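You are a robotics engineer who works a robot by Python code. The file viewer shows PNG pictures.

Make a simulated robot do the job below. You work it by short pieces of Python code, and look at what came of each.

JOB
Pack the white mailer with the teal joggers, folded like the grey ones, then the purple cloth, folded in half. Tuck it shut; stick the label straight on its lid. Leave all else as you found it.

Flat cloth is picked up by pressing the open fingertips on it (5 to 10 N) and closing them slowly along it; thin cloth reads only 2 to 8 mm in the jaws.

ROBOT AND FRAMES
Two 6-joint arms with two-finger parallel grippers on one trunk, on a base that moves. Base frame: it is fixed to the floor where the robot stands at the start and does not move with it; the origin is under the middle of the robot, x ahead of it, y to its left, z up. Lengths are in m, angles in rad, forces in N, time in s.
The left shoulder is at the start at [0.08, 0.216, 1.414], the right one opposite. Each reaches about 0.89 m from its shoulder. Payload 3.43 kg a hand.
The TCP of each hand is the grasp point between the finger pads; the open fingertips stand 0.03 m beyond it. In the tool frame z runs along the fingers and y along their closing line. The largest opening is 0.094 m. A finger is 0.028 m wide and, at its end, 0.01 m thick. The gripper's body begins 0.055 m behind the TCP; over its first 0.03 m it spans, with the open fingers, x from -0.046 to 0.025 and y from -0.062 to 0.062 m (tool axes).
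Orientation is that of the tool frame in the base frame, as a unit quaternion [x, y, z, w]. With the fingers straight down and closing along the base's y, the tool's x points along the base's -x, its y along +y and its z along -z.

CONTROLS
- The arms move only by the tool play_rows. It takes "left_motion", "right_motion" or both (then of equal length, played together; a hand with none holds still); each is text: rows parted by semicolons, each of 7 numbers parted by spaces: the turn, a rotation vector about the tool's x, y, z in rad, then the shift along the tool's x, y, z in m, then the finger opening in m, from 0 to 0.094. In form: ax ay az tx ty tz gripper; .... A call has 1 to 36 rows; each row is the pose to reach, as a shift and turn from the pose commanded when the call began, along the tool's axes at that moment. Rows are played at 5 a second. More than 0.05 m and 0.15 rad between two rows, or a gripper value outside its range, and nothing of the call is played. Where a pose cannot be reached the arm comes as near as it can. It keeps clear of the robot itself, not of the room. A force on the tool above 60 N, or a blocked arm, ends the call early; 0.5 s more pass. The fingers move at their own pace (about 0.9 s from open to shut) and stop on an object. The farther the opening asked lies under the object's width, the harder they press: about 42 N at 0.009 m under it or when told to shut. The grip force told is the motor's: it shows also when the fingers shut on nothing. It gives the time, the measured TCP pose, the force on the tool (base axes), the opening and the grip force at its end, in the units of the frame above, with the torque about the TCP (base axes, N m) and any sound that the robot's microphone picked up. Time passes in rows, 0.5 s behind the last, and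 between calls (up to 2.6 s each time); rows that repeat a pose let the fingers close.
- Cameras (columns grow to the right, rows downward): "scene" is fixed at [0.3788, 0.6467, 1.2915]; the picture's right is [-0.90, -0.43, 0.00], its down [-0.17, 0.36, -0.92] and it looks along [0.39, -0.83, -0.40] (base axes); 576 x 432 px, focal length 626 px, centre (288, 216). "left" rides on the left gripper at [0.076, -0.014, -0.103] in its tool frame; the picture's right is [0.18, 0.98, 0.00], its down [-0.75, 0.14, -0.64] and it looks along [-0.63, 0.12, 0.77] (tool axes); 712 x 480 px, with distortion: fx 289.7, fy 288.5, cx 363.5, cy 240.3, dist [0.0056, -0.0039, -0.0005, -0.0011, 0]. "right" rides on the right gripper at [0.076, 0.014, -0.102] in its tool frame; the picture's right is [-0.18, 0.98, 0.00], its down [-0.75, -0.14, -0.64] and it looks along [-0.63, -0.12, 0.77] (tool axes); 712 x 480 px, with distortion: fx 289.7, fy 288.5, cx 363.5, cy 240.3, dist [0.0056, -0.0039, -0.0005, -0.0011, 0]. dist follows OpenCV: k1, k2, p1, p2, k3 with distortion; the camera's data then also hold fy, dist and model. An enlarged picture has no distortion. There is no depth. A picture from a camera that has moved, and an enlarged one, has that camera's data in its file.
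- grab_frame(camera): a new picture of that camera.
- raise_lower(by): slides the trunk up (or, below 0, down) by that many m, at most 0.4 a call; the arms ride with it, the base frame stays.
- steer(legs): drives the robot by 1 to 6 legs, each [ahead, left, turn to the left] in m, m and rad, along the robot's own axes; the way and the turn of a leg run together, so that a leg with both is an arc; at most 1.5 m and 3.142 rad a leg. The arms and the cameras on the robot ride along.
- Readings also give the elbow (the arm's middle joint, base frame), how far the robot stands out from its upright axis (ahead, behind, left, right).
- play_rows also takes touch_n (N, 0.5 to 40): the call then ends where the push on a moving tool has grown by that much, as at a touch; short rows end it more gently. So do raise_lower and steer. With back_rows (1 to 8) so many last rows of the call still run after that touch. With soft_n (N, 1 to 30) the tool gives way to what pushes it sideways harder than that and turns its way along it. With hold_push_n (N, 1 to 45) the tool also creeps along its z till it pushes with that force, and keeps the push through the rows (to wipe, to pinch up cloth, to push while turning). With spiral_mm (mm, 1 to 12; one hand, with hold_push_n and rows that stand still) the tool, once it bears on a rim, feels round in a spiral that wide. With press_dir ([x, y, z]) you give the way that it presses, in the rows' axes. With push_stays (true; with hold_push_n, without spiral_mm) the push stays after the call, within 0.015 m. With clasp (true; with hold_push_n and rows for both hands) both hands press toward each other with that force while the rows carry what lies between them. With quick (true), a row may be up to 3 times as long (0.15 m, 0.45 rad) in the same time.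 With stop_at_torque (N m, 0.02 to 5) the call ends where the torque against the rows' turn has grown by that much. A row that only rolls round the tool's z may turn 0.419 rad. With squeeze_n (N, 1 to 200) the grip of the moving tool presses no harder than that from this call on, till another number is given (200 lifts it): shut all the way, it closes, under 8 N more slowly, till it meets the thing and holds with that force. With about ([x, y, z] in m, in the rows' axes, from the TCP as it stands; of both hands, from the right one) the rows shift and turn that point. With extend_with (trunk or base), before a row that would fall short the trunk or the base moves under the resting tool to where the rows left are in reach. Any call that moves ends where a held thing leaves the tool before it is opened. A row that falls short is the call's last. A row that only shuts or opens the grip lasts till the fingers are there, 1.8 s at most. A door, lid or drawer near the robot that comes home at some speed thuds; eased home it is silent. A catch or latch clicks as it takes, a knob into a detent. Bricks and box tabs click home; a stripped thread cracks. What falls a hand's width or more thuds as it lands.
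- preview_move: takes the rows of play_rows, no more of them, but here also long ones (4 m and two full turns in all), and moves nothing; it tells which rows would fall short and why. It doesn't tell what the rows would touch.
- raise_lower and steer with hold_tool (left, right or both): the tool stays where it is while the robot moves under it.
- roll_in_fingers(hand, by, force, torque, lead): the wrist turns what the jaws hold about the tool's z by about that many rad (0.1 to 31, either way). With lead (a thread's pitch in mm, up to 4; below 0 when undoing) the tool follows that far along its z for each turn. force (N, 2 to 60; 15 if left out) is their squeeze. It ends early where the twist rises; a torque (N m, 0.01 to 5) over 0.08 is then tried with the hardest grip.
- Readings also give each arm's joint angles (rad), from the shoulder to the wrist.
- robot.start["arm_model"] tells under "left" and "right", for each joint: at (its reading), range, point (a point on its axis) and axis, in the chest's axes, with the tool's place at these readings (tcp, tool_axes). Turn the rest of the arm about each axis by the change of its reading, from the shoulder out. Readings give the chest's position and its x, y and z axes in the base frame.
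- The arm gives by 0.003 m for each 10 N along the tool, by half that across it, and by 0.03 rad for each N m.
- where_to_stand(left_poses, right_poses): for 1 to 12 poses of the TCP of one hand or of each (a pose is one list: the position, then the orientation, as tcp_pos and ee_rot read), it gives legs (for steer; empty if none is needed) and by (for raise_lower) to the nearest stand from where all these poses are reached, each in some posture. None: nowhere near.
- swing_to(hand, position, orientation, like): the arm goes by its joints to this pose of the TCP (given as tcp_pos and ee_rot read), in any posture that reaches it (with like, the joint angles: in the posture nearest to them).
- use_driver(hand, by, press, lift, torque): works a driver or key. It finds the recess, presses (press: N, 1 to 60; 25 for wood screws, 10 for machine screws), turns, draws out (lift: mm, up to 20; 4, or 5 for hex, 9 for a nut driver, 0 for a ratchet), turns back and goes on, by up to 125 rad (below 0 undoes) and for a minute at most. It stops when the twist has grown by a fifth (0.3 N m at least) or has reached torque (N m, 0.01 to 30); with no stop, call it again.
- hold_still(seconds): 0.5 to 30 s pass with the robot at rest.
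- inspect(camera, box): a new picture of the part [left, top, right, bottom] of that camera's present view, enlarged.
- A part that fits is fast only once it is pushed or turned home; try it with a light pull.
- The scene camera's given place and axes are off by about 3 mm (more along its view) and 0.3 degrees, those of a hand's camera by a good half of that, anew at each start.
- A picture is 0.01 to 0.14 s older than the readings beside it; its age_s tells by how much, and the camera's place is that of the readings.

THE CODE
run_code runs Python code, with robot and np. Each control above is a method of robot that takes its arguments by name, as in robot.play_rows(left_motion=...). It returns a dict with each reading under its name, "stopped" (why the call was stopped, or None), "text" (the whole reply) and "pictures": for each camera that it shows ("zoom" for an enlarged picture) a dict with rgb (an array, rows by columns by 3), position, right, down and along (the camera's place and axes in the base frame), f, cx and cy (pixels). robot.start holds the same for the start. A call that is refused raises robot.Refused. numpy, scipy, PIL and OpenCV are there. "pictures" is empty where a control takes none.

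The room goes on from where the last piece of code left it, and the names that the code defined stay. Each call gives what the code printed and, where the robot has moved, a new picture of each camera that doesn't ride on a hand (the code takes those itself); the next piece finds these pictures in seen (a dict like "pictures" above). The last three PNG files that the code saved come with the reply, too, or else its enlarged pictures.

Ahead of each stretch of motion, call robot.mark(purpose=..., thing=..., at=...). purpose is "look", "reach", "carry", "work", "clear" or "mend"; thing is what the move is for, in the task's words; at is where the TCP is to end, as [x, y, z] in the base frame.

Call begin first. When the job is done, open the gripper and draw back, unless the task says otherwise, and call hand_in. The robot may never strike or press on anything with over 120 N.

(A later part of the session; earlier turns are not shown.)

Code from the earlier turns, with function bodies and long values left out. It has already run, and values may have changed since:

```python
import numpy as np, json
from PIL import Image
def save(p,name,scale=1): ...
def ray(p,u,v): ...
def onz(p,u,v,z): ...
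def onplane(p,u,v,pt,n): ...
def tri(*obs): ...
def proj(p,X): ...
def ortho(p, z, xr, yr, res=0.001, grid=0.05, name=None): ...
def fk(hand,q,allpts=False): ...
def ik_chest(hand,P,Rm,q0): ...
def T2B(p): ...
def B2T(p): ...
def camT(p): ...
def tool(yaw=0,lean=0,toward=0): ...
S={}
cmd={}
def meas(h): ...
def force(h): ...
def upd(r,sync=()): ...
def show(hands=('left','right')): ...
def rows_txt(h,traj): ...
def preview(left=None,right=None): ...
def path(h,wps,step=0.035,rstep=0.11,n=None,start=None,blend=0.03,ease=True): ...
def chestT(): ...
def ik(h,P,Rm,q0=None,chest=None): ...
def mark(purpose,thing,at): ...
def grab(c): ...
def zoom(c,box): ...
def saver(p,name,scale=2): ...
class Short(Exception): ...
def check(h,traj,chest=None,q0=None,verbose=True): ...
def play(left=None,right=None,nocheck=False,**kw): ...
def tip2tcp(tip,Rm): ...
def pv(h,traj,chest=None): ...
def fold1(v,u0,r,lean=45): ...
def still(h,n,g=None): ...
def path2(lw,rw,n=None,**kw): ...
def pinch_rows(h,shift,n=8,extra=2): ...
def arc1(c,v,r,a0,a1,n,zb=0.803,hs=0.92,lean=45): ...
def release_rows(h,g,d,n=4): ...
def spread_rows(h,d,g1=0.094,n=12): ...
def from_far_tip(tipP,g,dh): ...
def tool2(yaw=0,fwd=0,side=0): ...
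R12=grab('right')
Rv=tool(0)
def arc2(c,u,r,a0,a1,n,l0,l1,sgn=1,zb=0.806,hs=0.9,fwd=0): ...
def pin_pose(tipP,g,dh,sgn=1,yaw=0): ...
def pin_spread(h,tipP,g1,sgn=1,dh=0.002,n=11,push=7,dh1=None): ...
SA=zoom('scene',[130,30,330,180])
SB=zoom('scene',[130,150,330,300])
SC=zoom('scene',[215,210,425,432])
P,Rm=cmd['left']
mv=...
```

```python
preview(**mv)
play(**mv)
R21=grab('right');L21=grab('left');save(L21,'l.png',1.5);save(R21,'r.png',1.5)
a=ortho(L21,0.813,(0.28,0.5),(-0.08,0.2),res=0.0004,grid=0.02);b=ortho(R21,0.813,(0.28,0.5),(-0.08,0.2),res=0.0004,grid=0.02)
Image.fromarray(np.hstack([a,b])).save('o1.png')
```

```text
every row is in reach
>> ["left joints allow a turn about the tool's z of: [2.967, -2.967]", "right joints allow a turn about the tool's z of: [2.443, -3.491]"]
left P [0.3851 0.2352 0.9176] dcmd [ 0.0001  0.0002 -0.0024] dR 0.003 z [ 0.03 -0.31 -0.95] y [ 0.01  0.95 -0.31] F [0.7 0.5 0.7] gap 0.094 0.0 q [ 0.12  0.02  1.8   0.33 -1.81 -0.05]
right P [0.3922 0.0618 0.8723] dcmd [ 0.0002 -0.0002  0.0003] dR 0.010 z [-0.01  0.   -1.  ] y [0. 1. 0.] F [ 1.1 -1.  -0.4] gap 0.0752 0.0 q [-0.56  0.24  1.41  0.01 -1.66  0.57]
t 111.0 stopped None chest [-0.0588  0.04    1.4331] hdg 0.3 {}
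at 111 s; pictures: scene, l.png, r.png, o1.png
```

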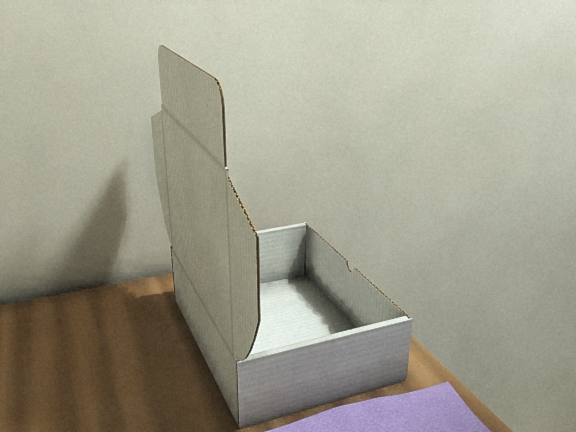

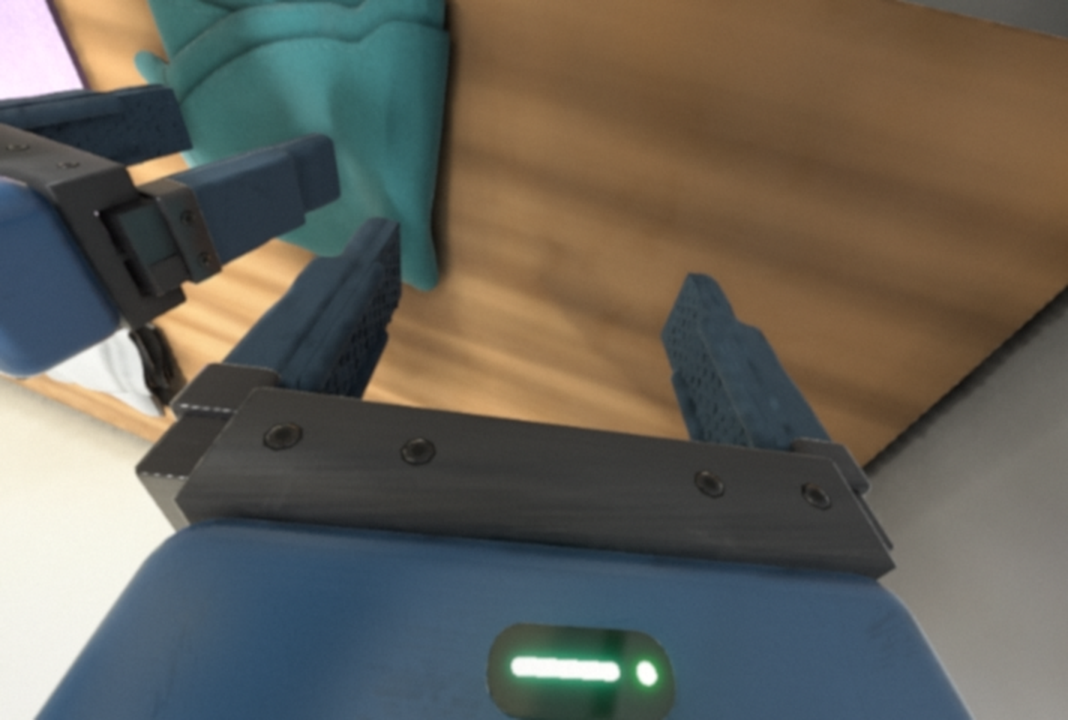

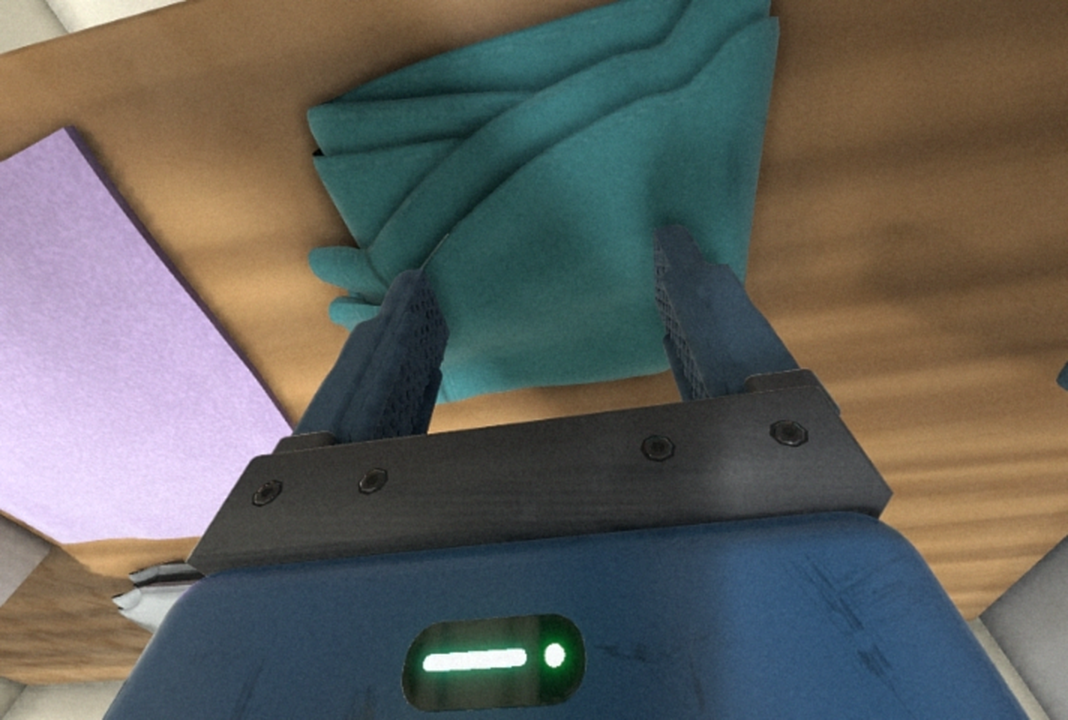

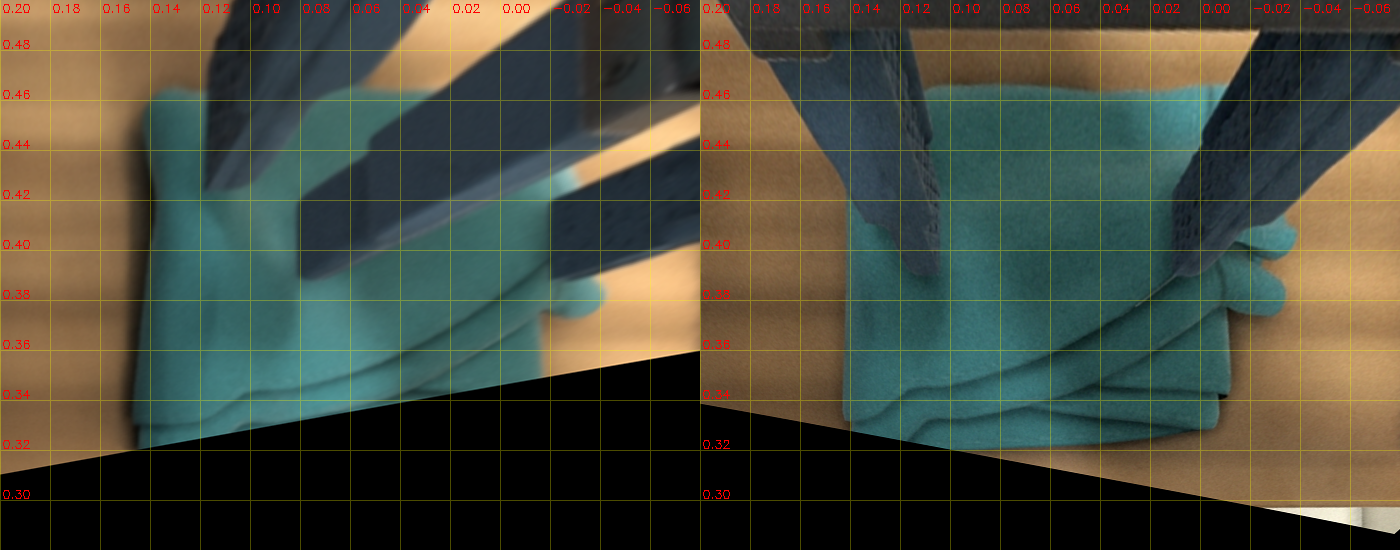

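```python
play(right=path('right',[((0.396,0.062,0.846),Rv,0.075)],step=0.015),quiet=True)
play(right=still('right',6),hold_push_n=8)
play(right=pinch_rows('right',(0,0,0),n=12,extra=3),hold_push_n=8)
R22=grab('right');save(R22,'r0.png',1.5)
mark('carry','teal joggers',(0.465,-0.518,0.845))
cmd['right']=meas('right')
play(right=path('right',[((0.396,0.062,0.895),Rv,0)],step=0.018))
R23=grab('right');L23=grab('left');save(R23,'r.png',1.5);z=zoom('left',[0,0,340,230]);save(z,'l.png',1.7)
```

```text
>> ['left_mean force: [0.02, 0.85, 0.61]', 'right_mean force: [0.47, -0.58, 4.92]', "right joints allow a turn about the tool's z of: [2.443, -3.491]"]
right P [0.3957 0.062  0.843 ] dcmd [0. 0. 0.] dR 0.000 z [-0.01  0.   -1.  ] y [0. 1. 0.] F [-0.2 -1.4  7.6] gap 0.0752 0.2 q [-0.56  0.26  1.29  0.01 -1.55  0.56]
t 113.7 stopped None chest [-0.0597  0.0399  1.4332] hdg 0.3 {}
>> ['left_mean force: [0.02, 0.86, 0.63]', 'right_mean force: [0.78, -0.45, 7.86]', "right joints allow a turn about the tool's z of: [2.443, -3.491]"]
right P [0.3965 0.0621 0.8433] dcmd [0. 0. 0.] dR 0.000 z [-0. -0. -1.] y [-0.  1. -0.] F [ 0.6 -1.1  7.6] gap 0.016 41.5 q [-0.56  0.26  1.29  0.   -1.55  0.56]
t 124.5 stopped None chest [-0.0597  0.0399  1.4331] hdg 0.3 {}
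>> ["right joints allow a turn about the tool's z of: [2.443, -3.491]"]
right P [0.3958 0.0618 0.8913] dcmd [-0.0002 -0.0002 -0.0037] dR 0.004 z [-0. -0. -1.] y [-0.  1. -0.] F [ 1.   0.6 -1.9] gap 0.016 41.0 q [-0.56  0.24  1.46  0.   -1.71  0.56]
t 126.1 stopped None chest [-0.0586  0.0401  1.4332] hdg 0.3 {}
at 127 s; pictures: scene, r0.png, r.png, l.png
```

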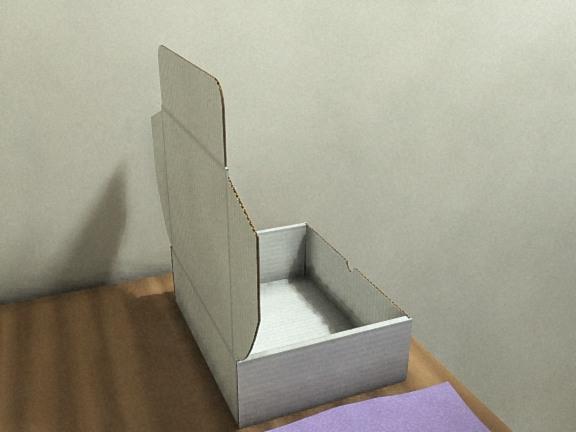

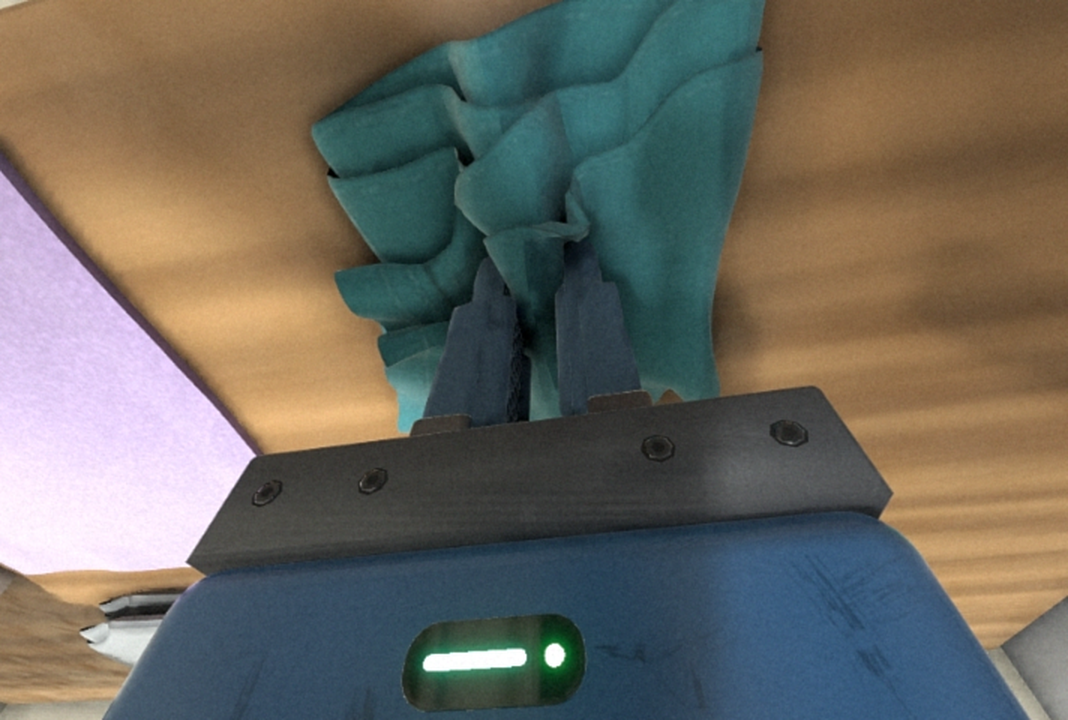

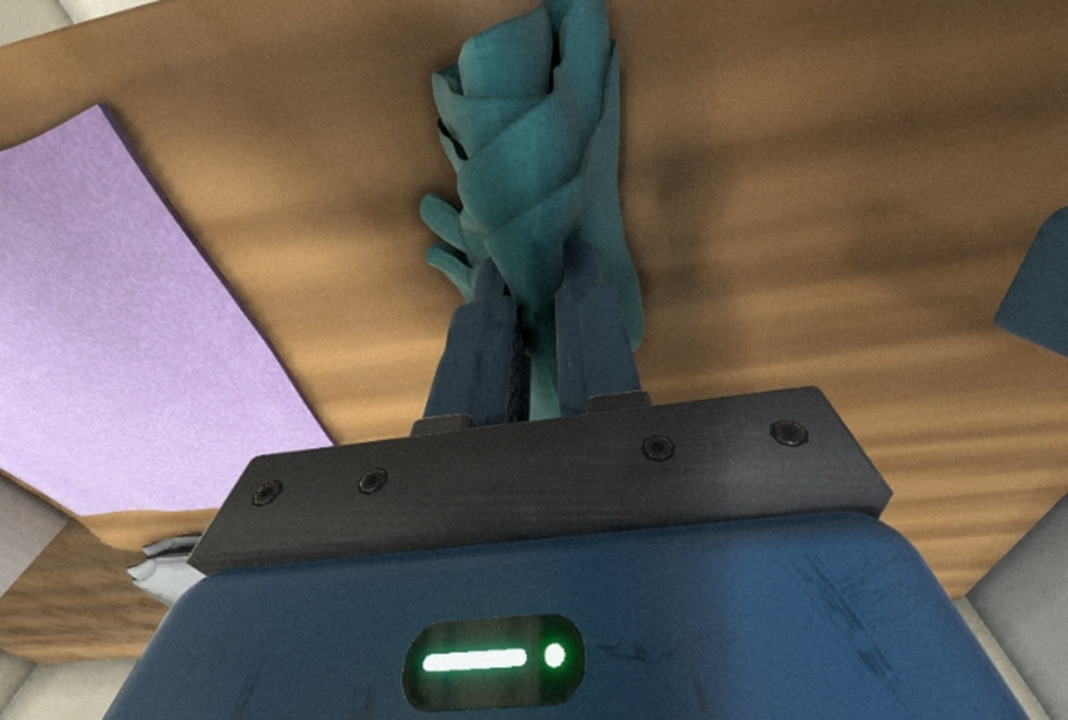

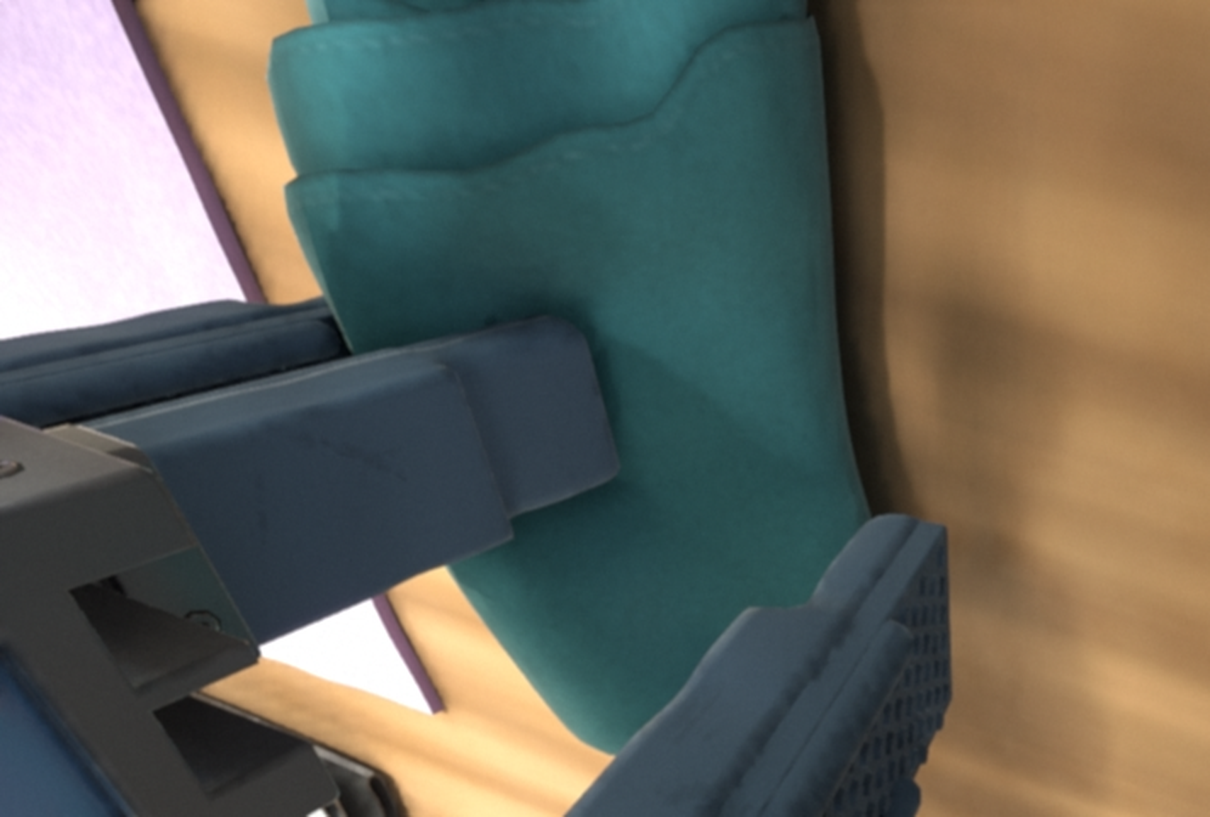

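```python
cmd['right']=meas('right')
play(right=path('right',[((0.40,0.03,0.99),tool2(0,6,0),0)],step=0.025),quiet=True)
r=upd(robot.steer(legs=[[0,-0.38,0]]),('left','right'));show();print(S['stands out'],r['stopped'])
R24=grab('right');L24=grab('left');save(R24,'r.png',1.5);save(L24,'l.png',1.5)
z=zoom('scene',[330,200,576,432]);save(z,'s.png',2)
```

```text
left P [ 0.3867 -0.1475  0.9177] dcmd [0. 0. 0.] dR 0.000 z [ 0.03 -0.31 -0.95] y [ 0.01  0.95 -0.31] F [ 0.8 -1.5 -0.3] gap 0.094 0.0 q [ 0.12  0.02  1.8   0.33 -1.81 -0.05]
right P [ 0.4009 -0.3534  0.9901] dcmd [0. 0. 0.] dR 0.000 z [ 0.1   0.01 -0.99] y [0.   1.   0.01] F [-0.1  0.3  0.6] gap 0.016 41.2 q [-0.52  0.21  1.83 -0.05 -1.94  0.5 ]
t 133.1 stopped None chest [-0.0575 -0.3424  1.4331] hdg 0.1 {}
[0.5, 0.38, 0.35, 0.35] None
at 133 s; pictures: scene, r.png, l.png, s.png
```

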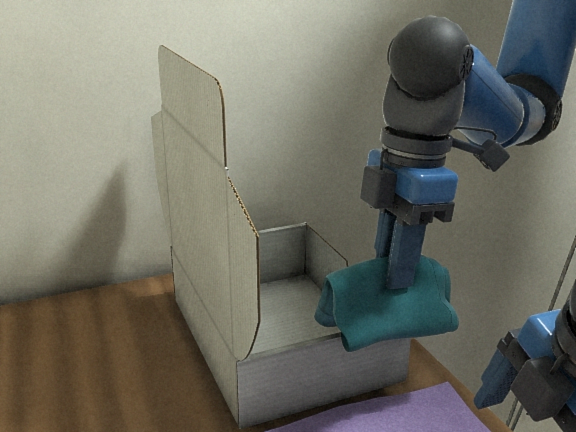

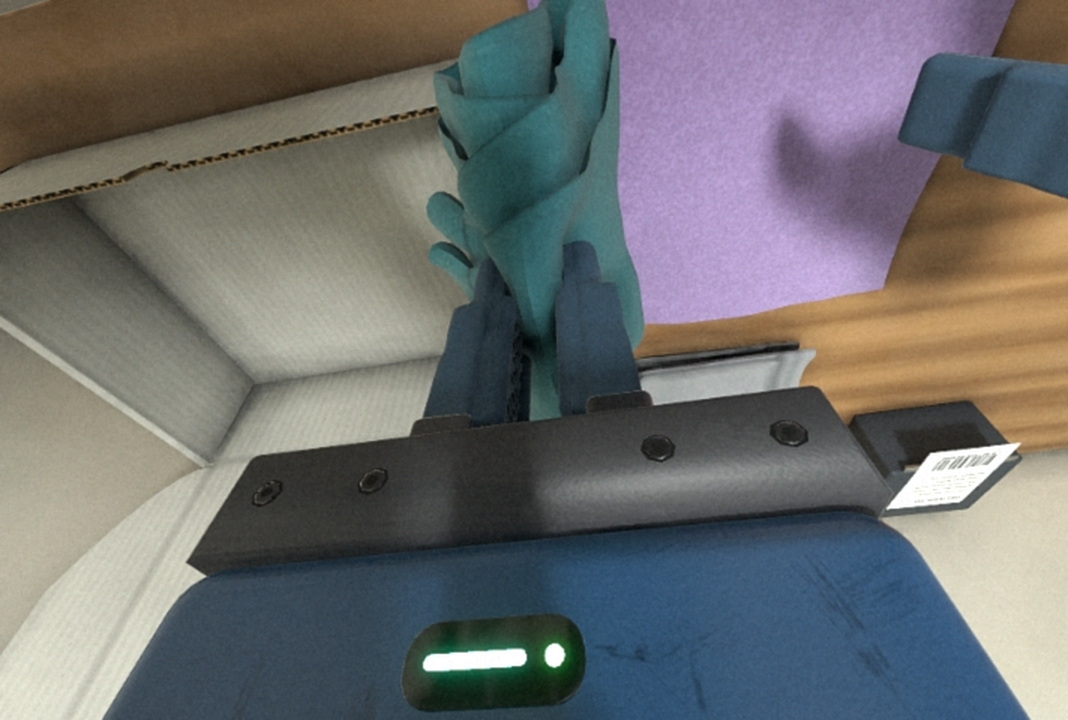

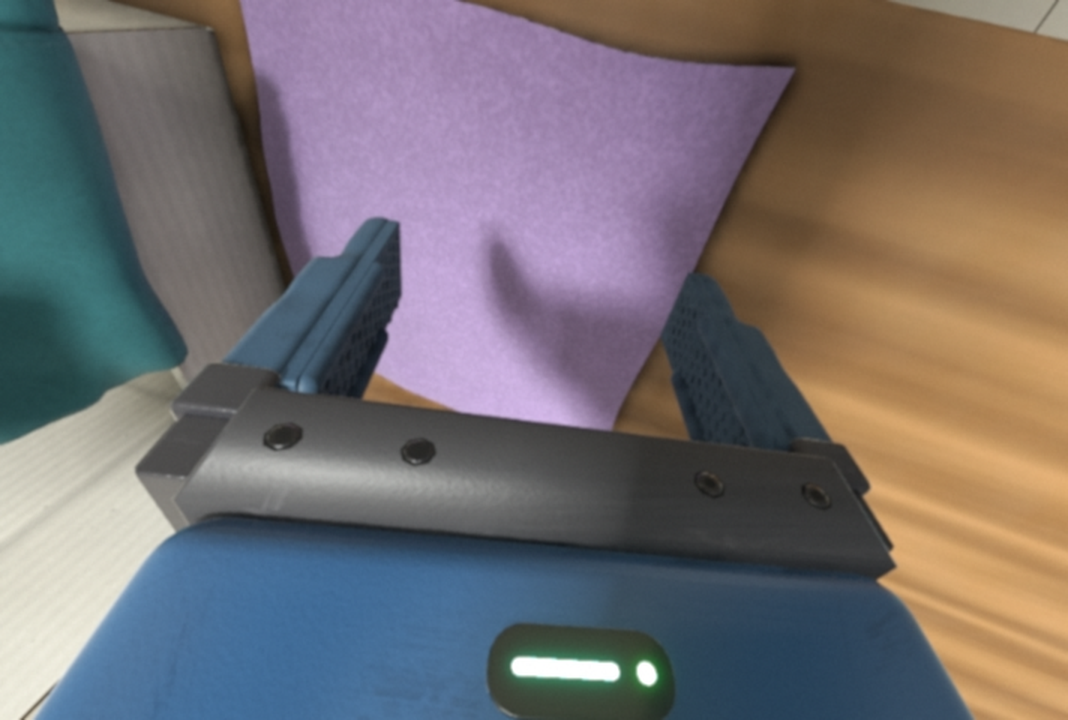

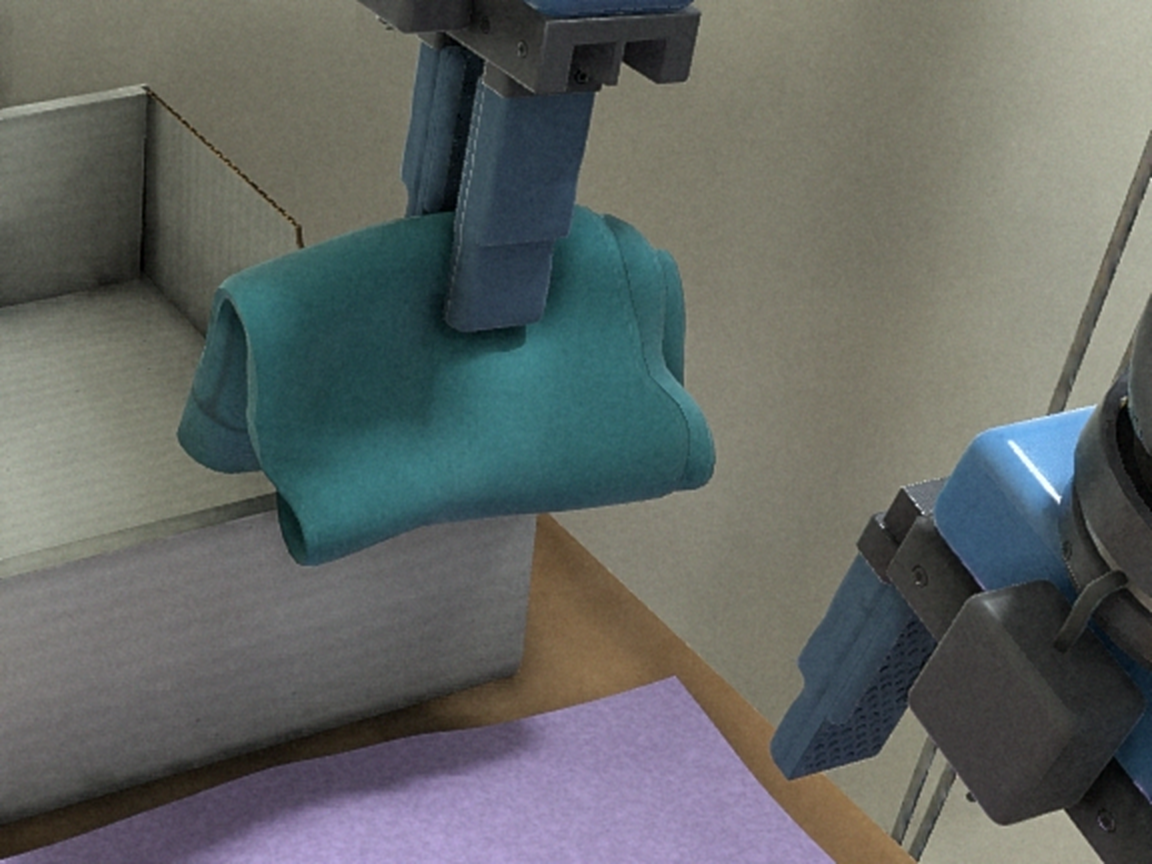

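```python
play(right=path('right',[((0.455,-0.50,0.985),tool2(0,4,0),0),((0.470,-0.513,0.94),Rv,0),((0.470,-0.513,0.892),Rv,0)],step=0.028,blend=0.02))
R25=grab('right');z=zoom('right',[200,0,520,280]);save(z,'r.png',1.8)
z=zoom('scene',[240,220,400,360]);save(z,'s.png',2)
```

```text
>> ["right joints allow a turn about the tool's z of: [2.793, -2.967]"]
right P [ 0.4693 -0.5117  0.8919] dcmd [-0.0007  0.0013 -0.0001] dR 0.005 z [ 0. -0. -1.] y [-0.  1. -0.] F [ 0.4  1.  -0.3] gap 0.016 41.2 q [-0.1   0.26  1.44 -0.   -1.7   0.1 ]
t 135.8 stopped None chest [-0.0574 -0.3408  1.4331] hdg 0.2 {}
at 136 s; pictures: scene, r.png, s.png
```

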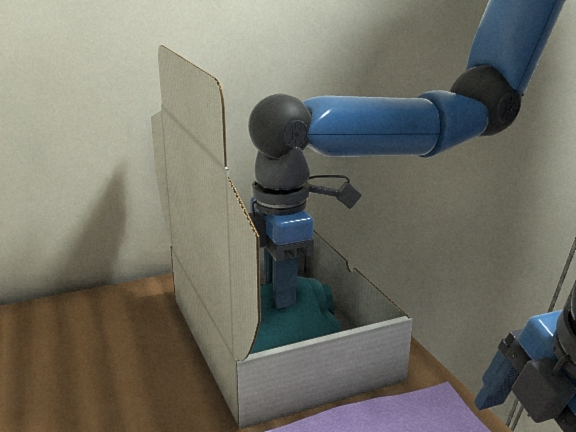

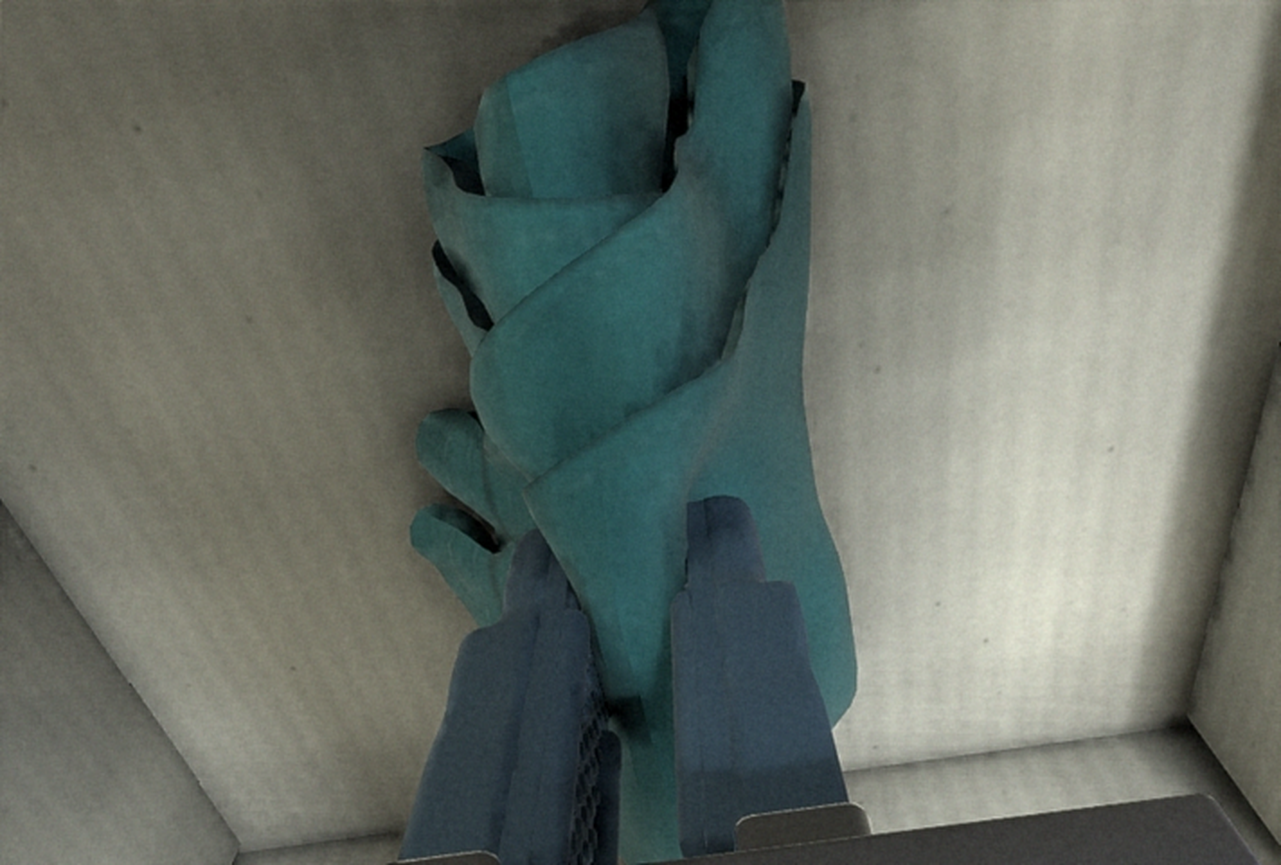

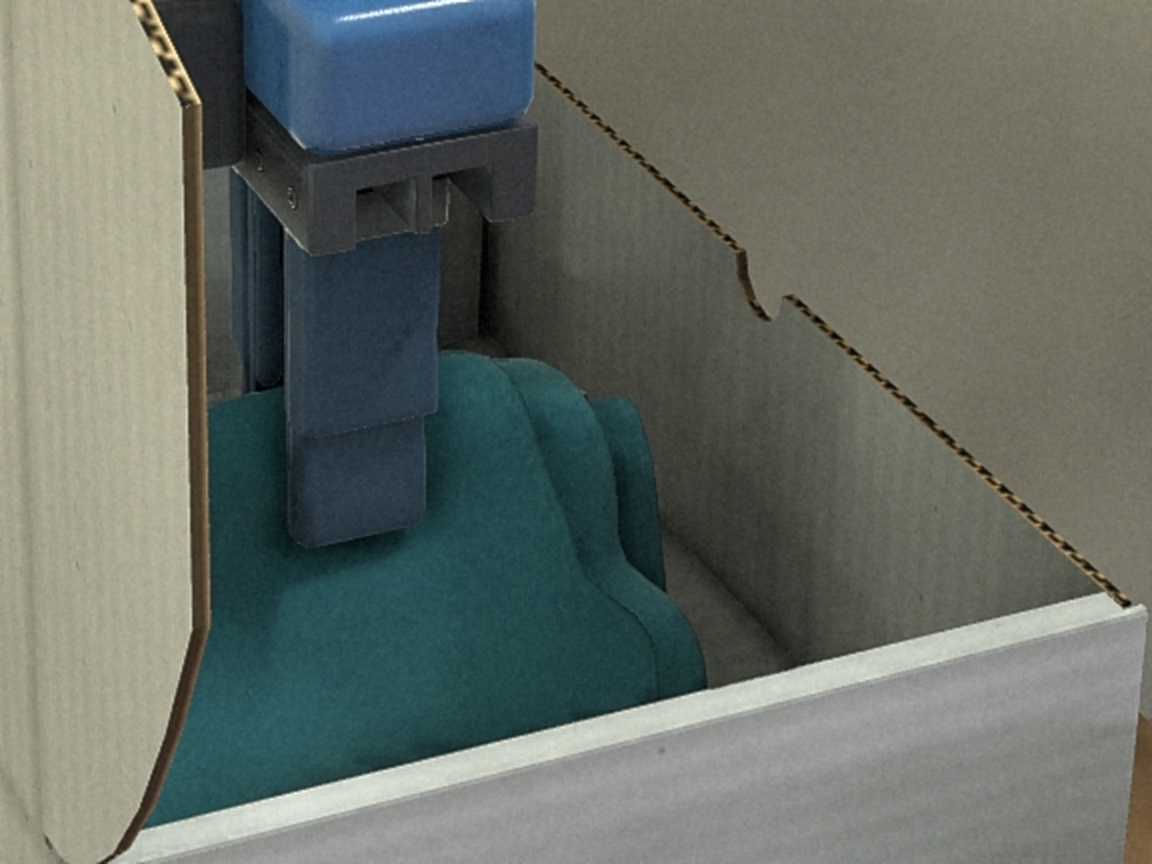

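```python
play(right=path('right',[((0.470,-0.503,0.882),),((0.470,-0.518,0.873),),((0.470,-0.512,0.867),)],step=0.006,blend=0.002))
R25=grab('right');z=zoom('right',[200,0,520,280]);save(z,'r.png',1.8)
z=zoom('scene',[240,220,400,360]);save(z,'s.png',1.5)
```

```text
>> ["right joints allow a turn about the tool's z of: [2.793, -2.967]"]
right P [ 0.4692 -0.5117  0.8669] dcmd [-0.0008  0.0003 -0.0001] dR 0.005 z [ 0. -0. -1.] y [-0.  1. -0.] F [1.  2.  3.5] gap 0.016 41.2 q [-0.1   0.26  1.36 -0.   -1.62  0.1 ]
t 138.7 stopped None chest [-0.0575 -0.3407  1.4331] hdg 0.2 {}
at 139 s; pictures: scene, r.png, s.png
```

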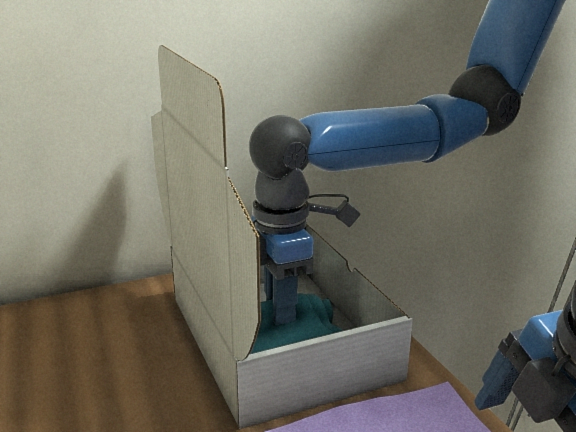

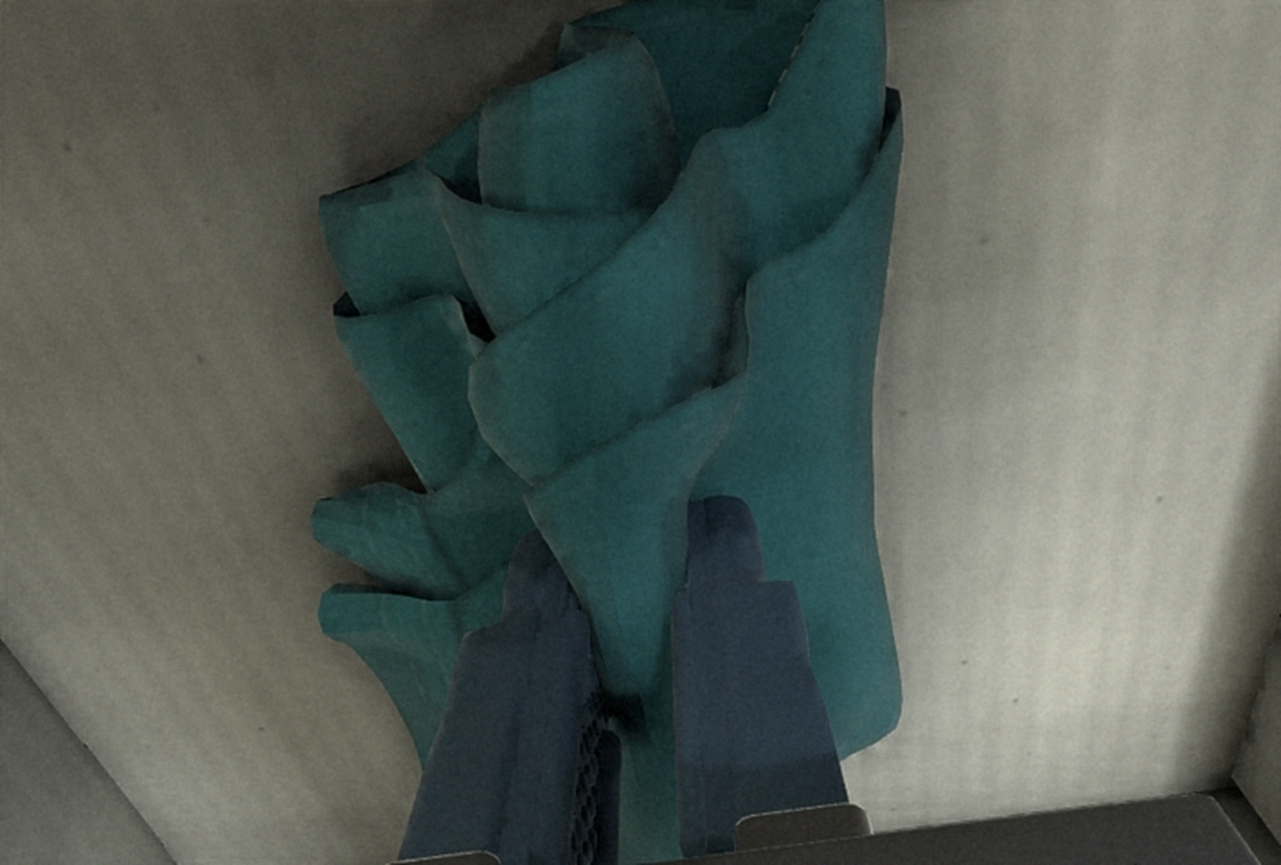

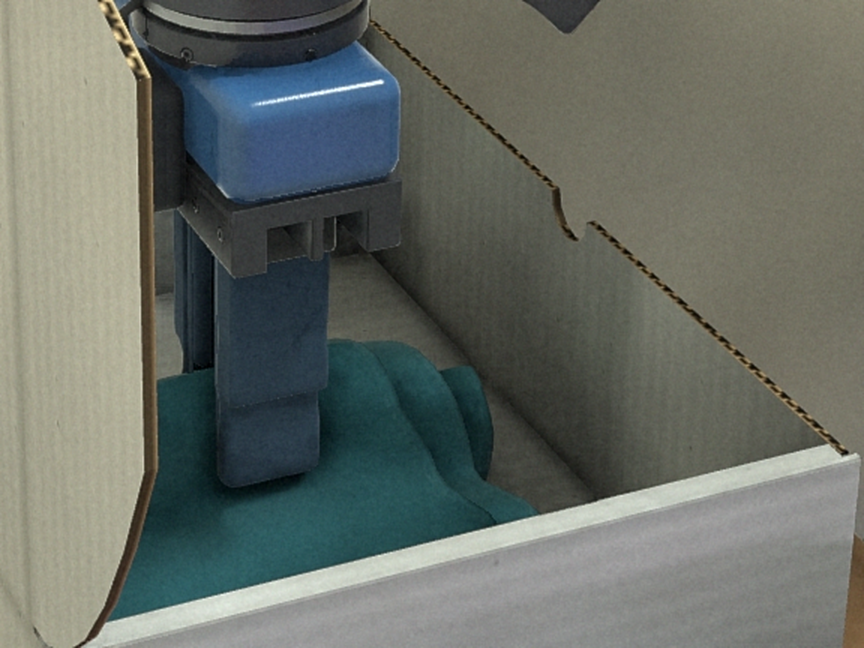

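```python
play(right=path('right',[((0.470,-0.517,0.859),),((0.470,-0.513,0.851),)],step=0.006,blend=0.002),quiet=True)
play(right=still('right',6),hold_push_n=6)
R26=grab('right');z=zoom('right',[200,0,520,280]);save(z,'r0.png',1.5)
P,Rm=cmd['right']
play(right=[(P,Rm,g) for g in np.linspace(0.016,0.084,9)],hold_push_n=6)
R26=grab('right');z=zoom('right',[170,0,550,280]);save(z,'r.png',1.8)
z=zoom('scene',[240,220,400,360]);save(z,'s.png',1.5)
```

```text
>> ['left_mean force: [-0.57, -0.24, -1.99]', 'right_mean force: [-0.18, 1.5, 7.66]', "right joints allow a turn about the tool's z of: [2.793, -2.967]"]
right P [ 0.4698 -0.5126  0.8558] dcmd [0. 0. 0.] dR 0.000 z [ 0.   -0.01 -1.  ] y [-0.    1.   -0.01] F [1.  1.2 6.9] gap 0.016 41.1 q [-0.1   0.26  1.32 -0.   -1.58  0.1 ]
t 141.5 stopped None chest [-0.0583 -0.3406  1.4331] hdg 0.2 {}
>> ['left_mean force: [-0.56, -0.27, -2.0]', 'right_mean force: [-0.74, 2.34, 4.94]', "right joints allow a turn about the tool's z of: [2.793, -2.967]"]
right P [ 0.4693 -0.5128  0.8481] dcmd [0. 0. 0.] dR 0.000 z [ 0.   -0.01 -1.  ] y [-0.    1.   -0.01] F [1.1 0.7 3. ] gap 0.0838 0.0 q [-0.1   0.27  1.29 -0.01 -1.56  0.1 ]
t 150.8 stopped None chest [-0.0577 -0.3407  1.4331] hdg 0.2 {}
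at 151 s; pictures: scene, r0.png, r.png, s.png
```

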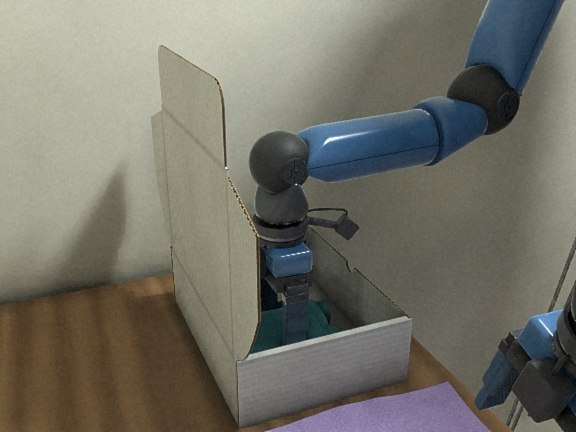

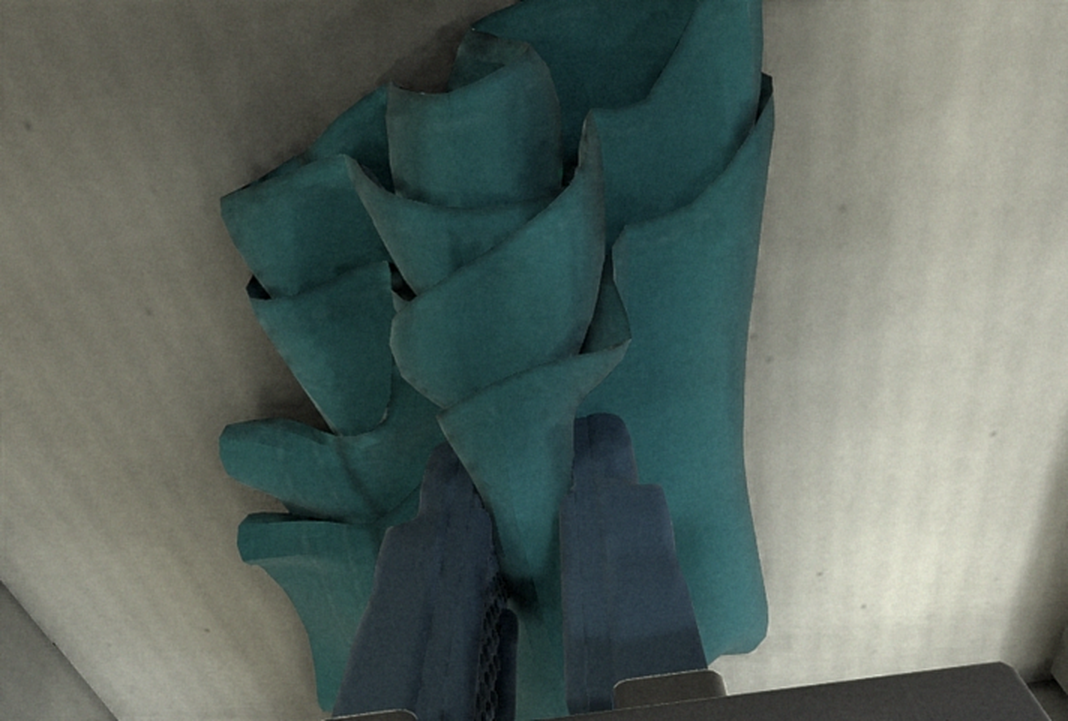

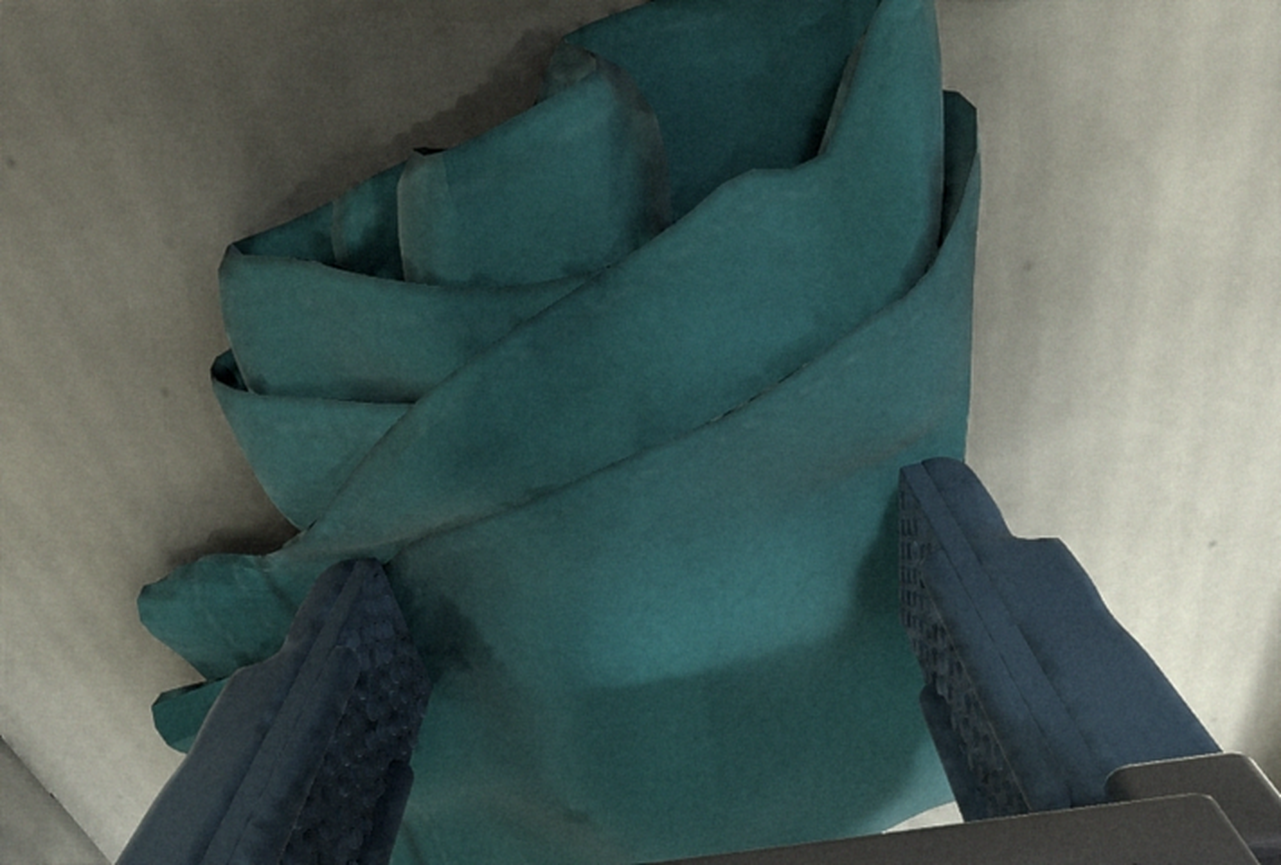

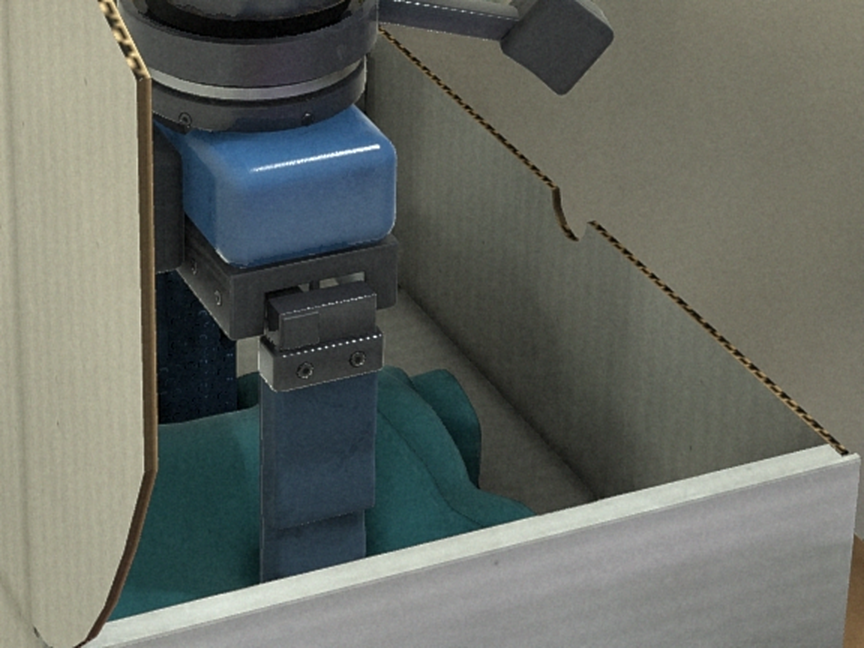

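```python
ortho(R26,0.815,(0.36,0.58),(-0.66,-0.38),res=0.0003,grid=0.02,name='o0.png')
mark('clear','teal joggers',(0.455,-0.513,0.90))
cmd['right']=meas('right')
play(right=path('right',[((0.469,-0.513,0.875),Rv,0.084),((0.452,-0.513,0.905),Rv,0.084)],step=0.02,blend=0.008))
R27=grab('right');z=zoom('right',[170,0,550,280]);save(z,'r.png',1.8)
ortho(R27,0.815,(0.36,0.58),(-0.66,-0.38),res=0.0003,grid=0.02,name='o1.png');
```

```text
>> ["right joints allow a turn about the tool's z of: [2.793, -2.967]"]
right P [ 0.452  -0.5132  0.9041] dcmd [-0.     -0.0002 -0.0009] dR 0.007 z [-0.  0. -1.] y [0.01 1.   0.  ] F [ 2.  -0.2 -0.8] gap 0.0838 0.0 q [-0.1   0.21  1.55  0.   -1.76  0.1 ]
t 152.2 stopped None chest [-0.0573 -0.3408  1.4331] hdg 0.2 {}
at 152 s; pictures: scene, o0.png, r.png, o1.png
```

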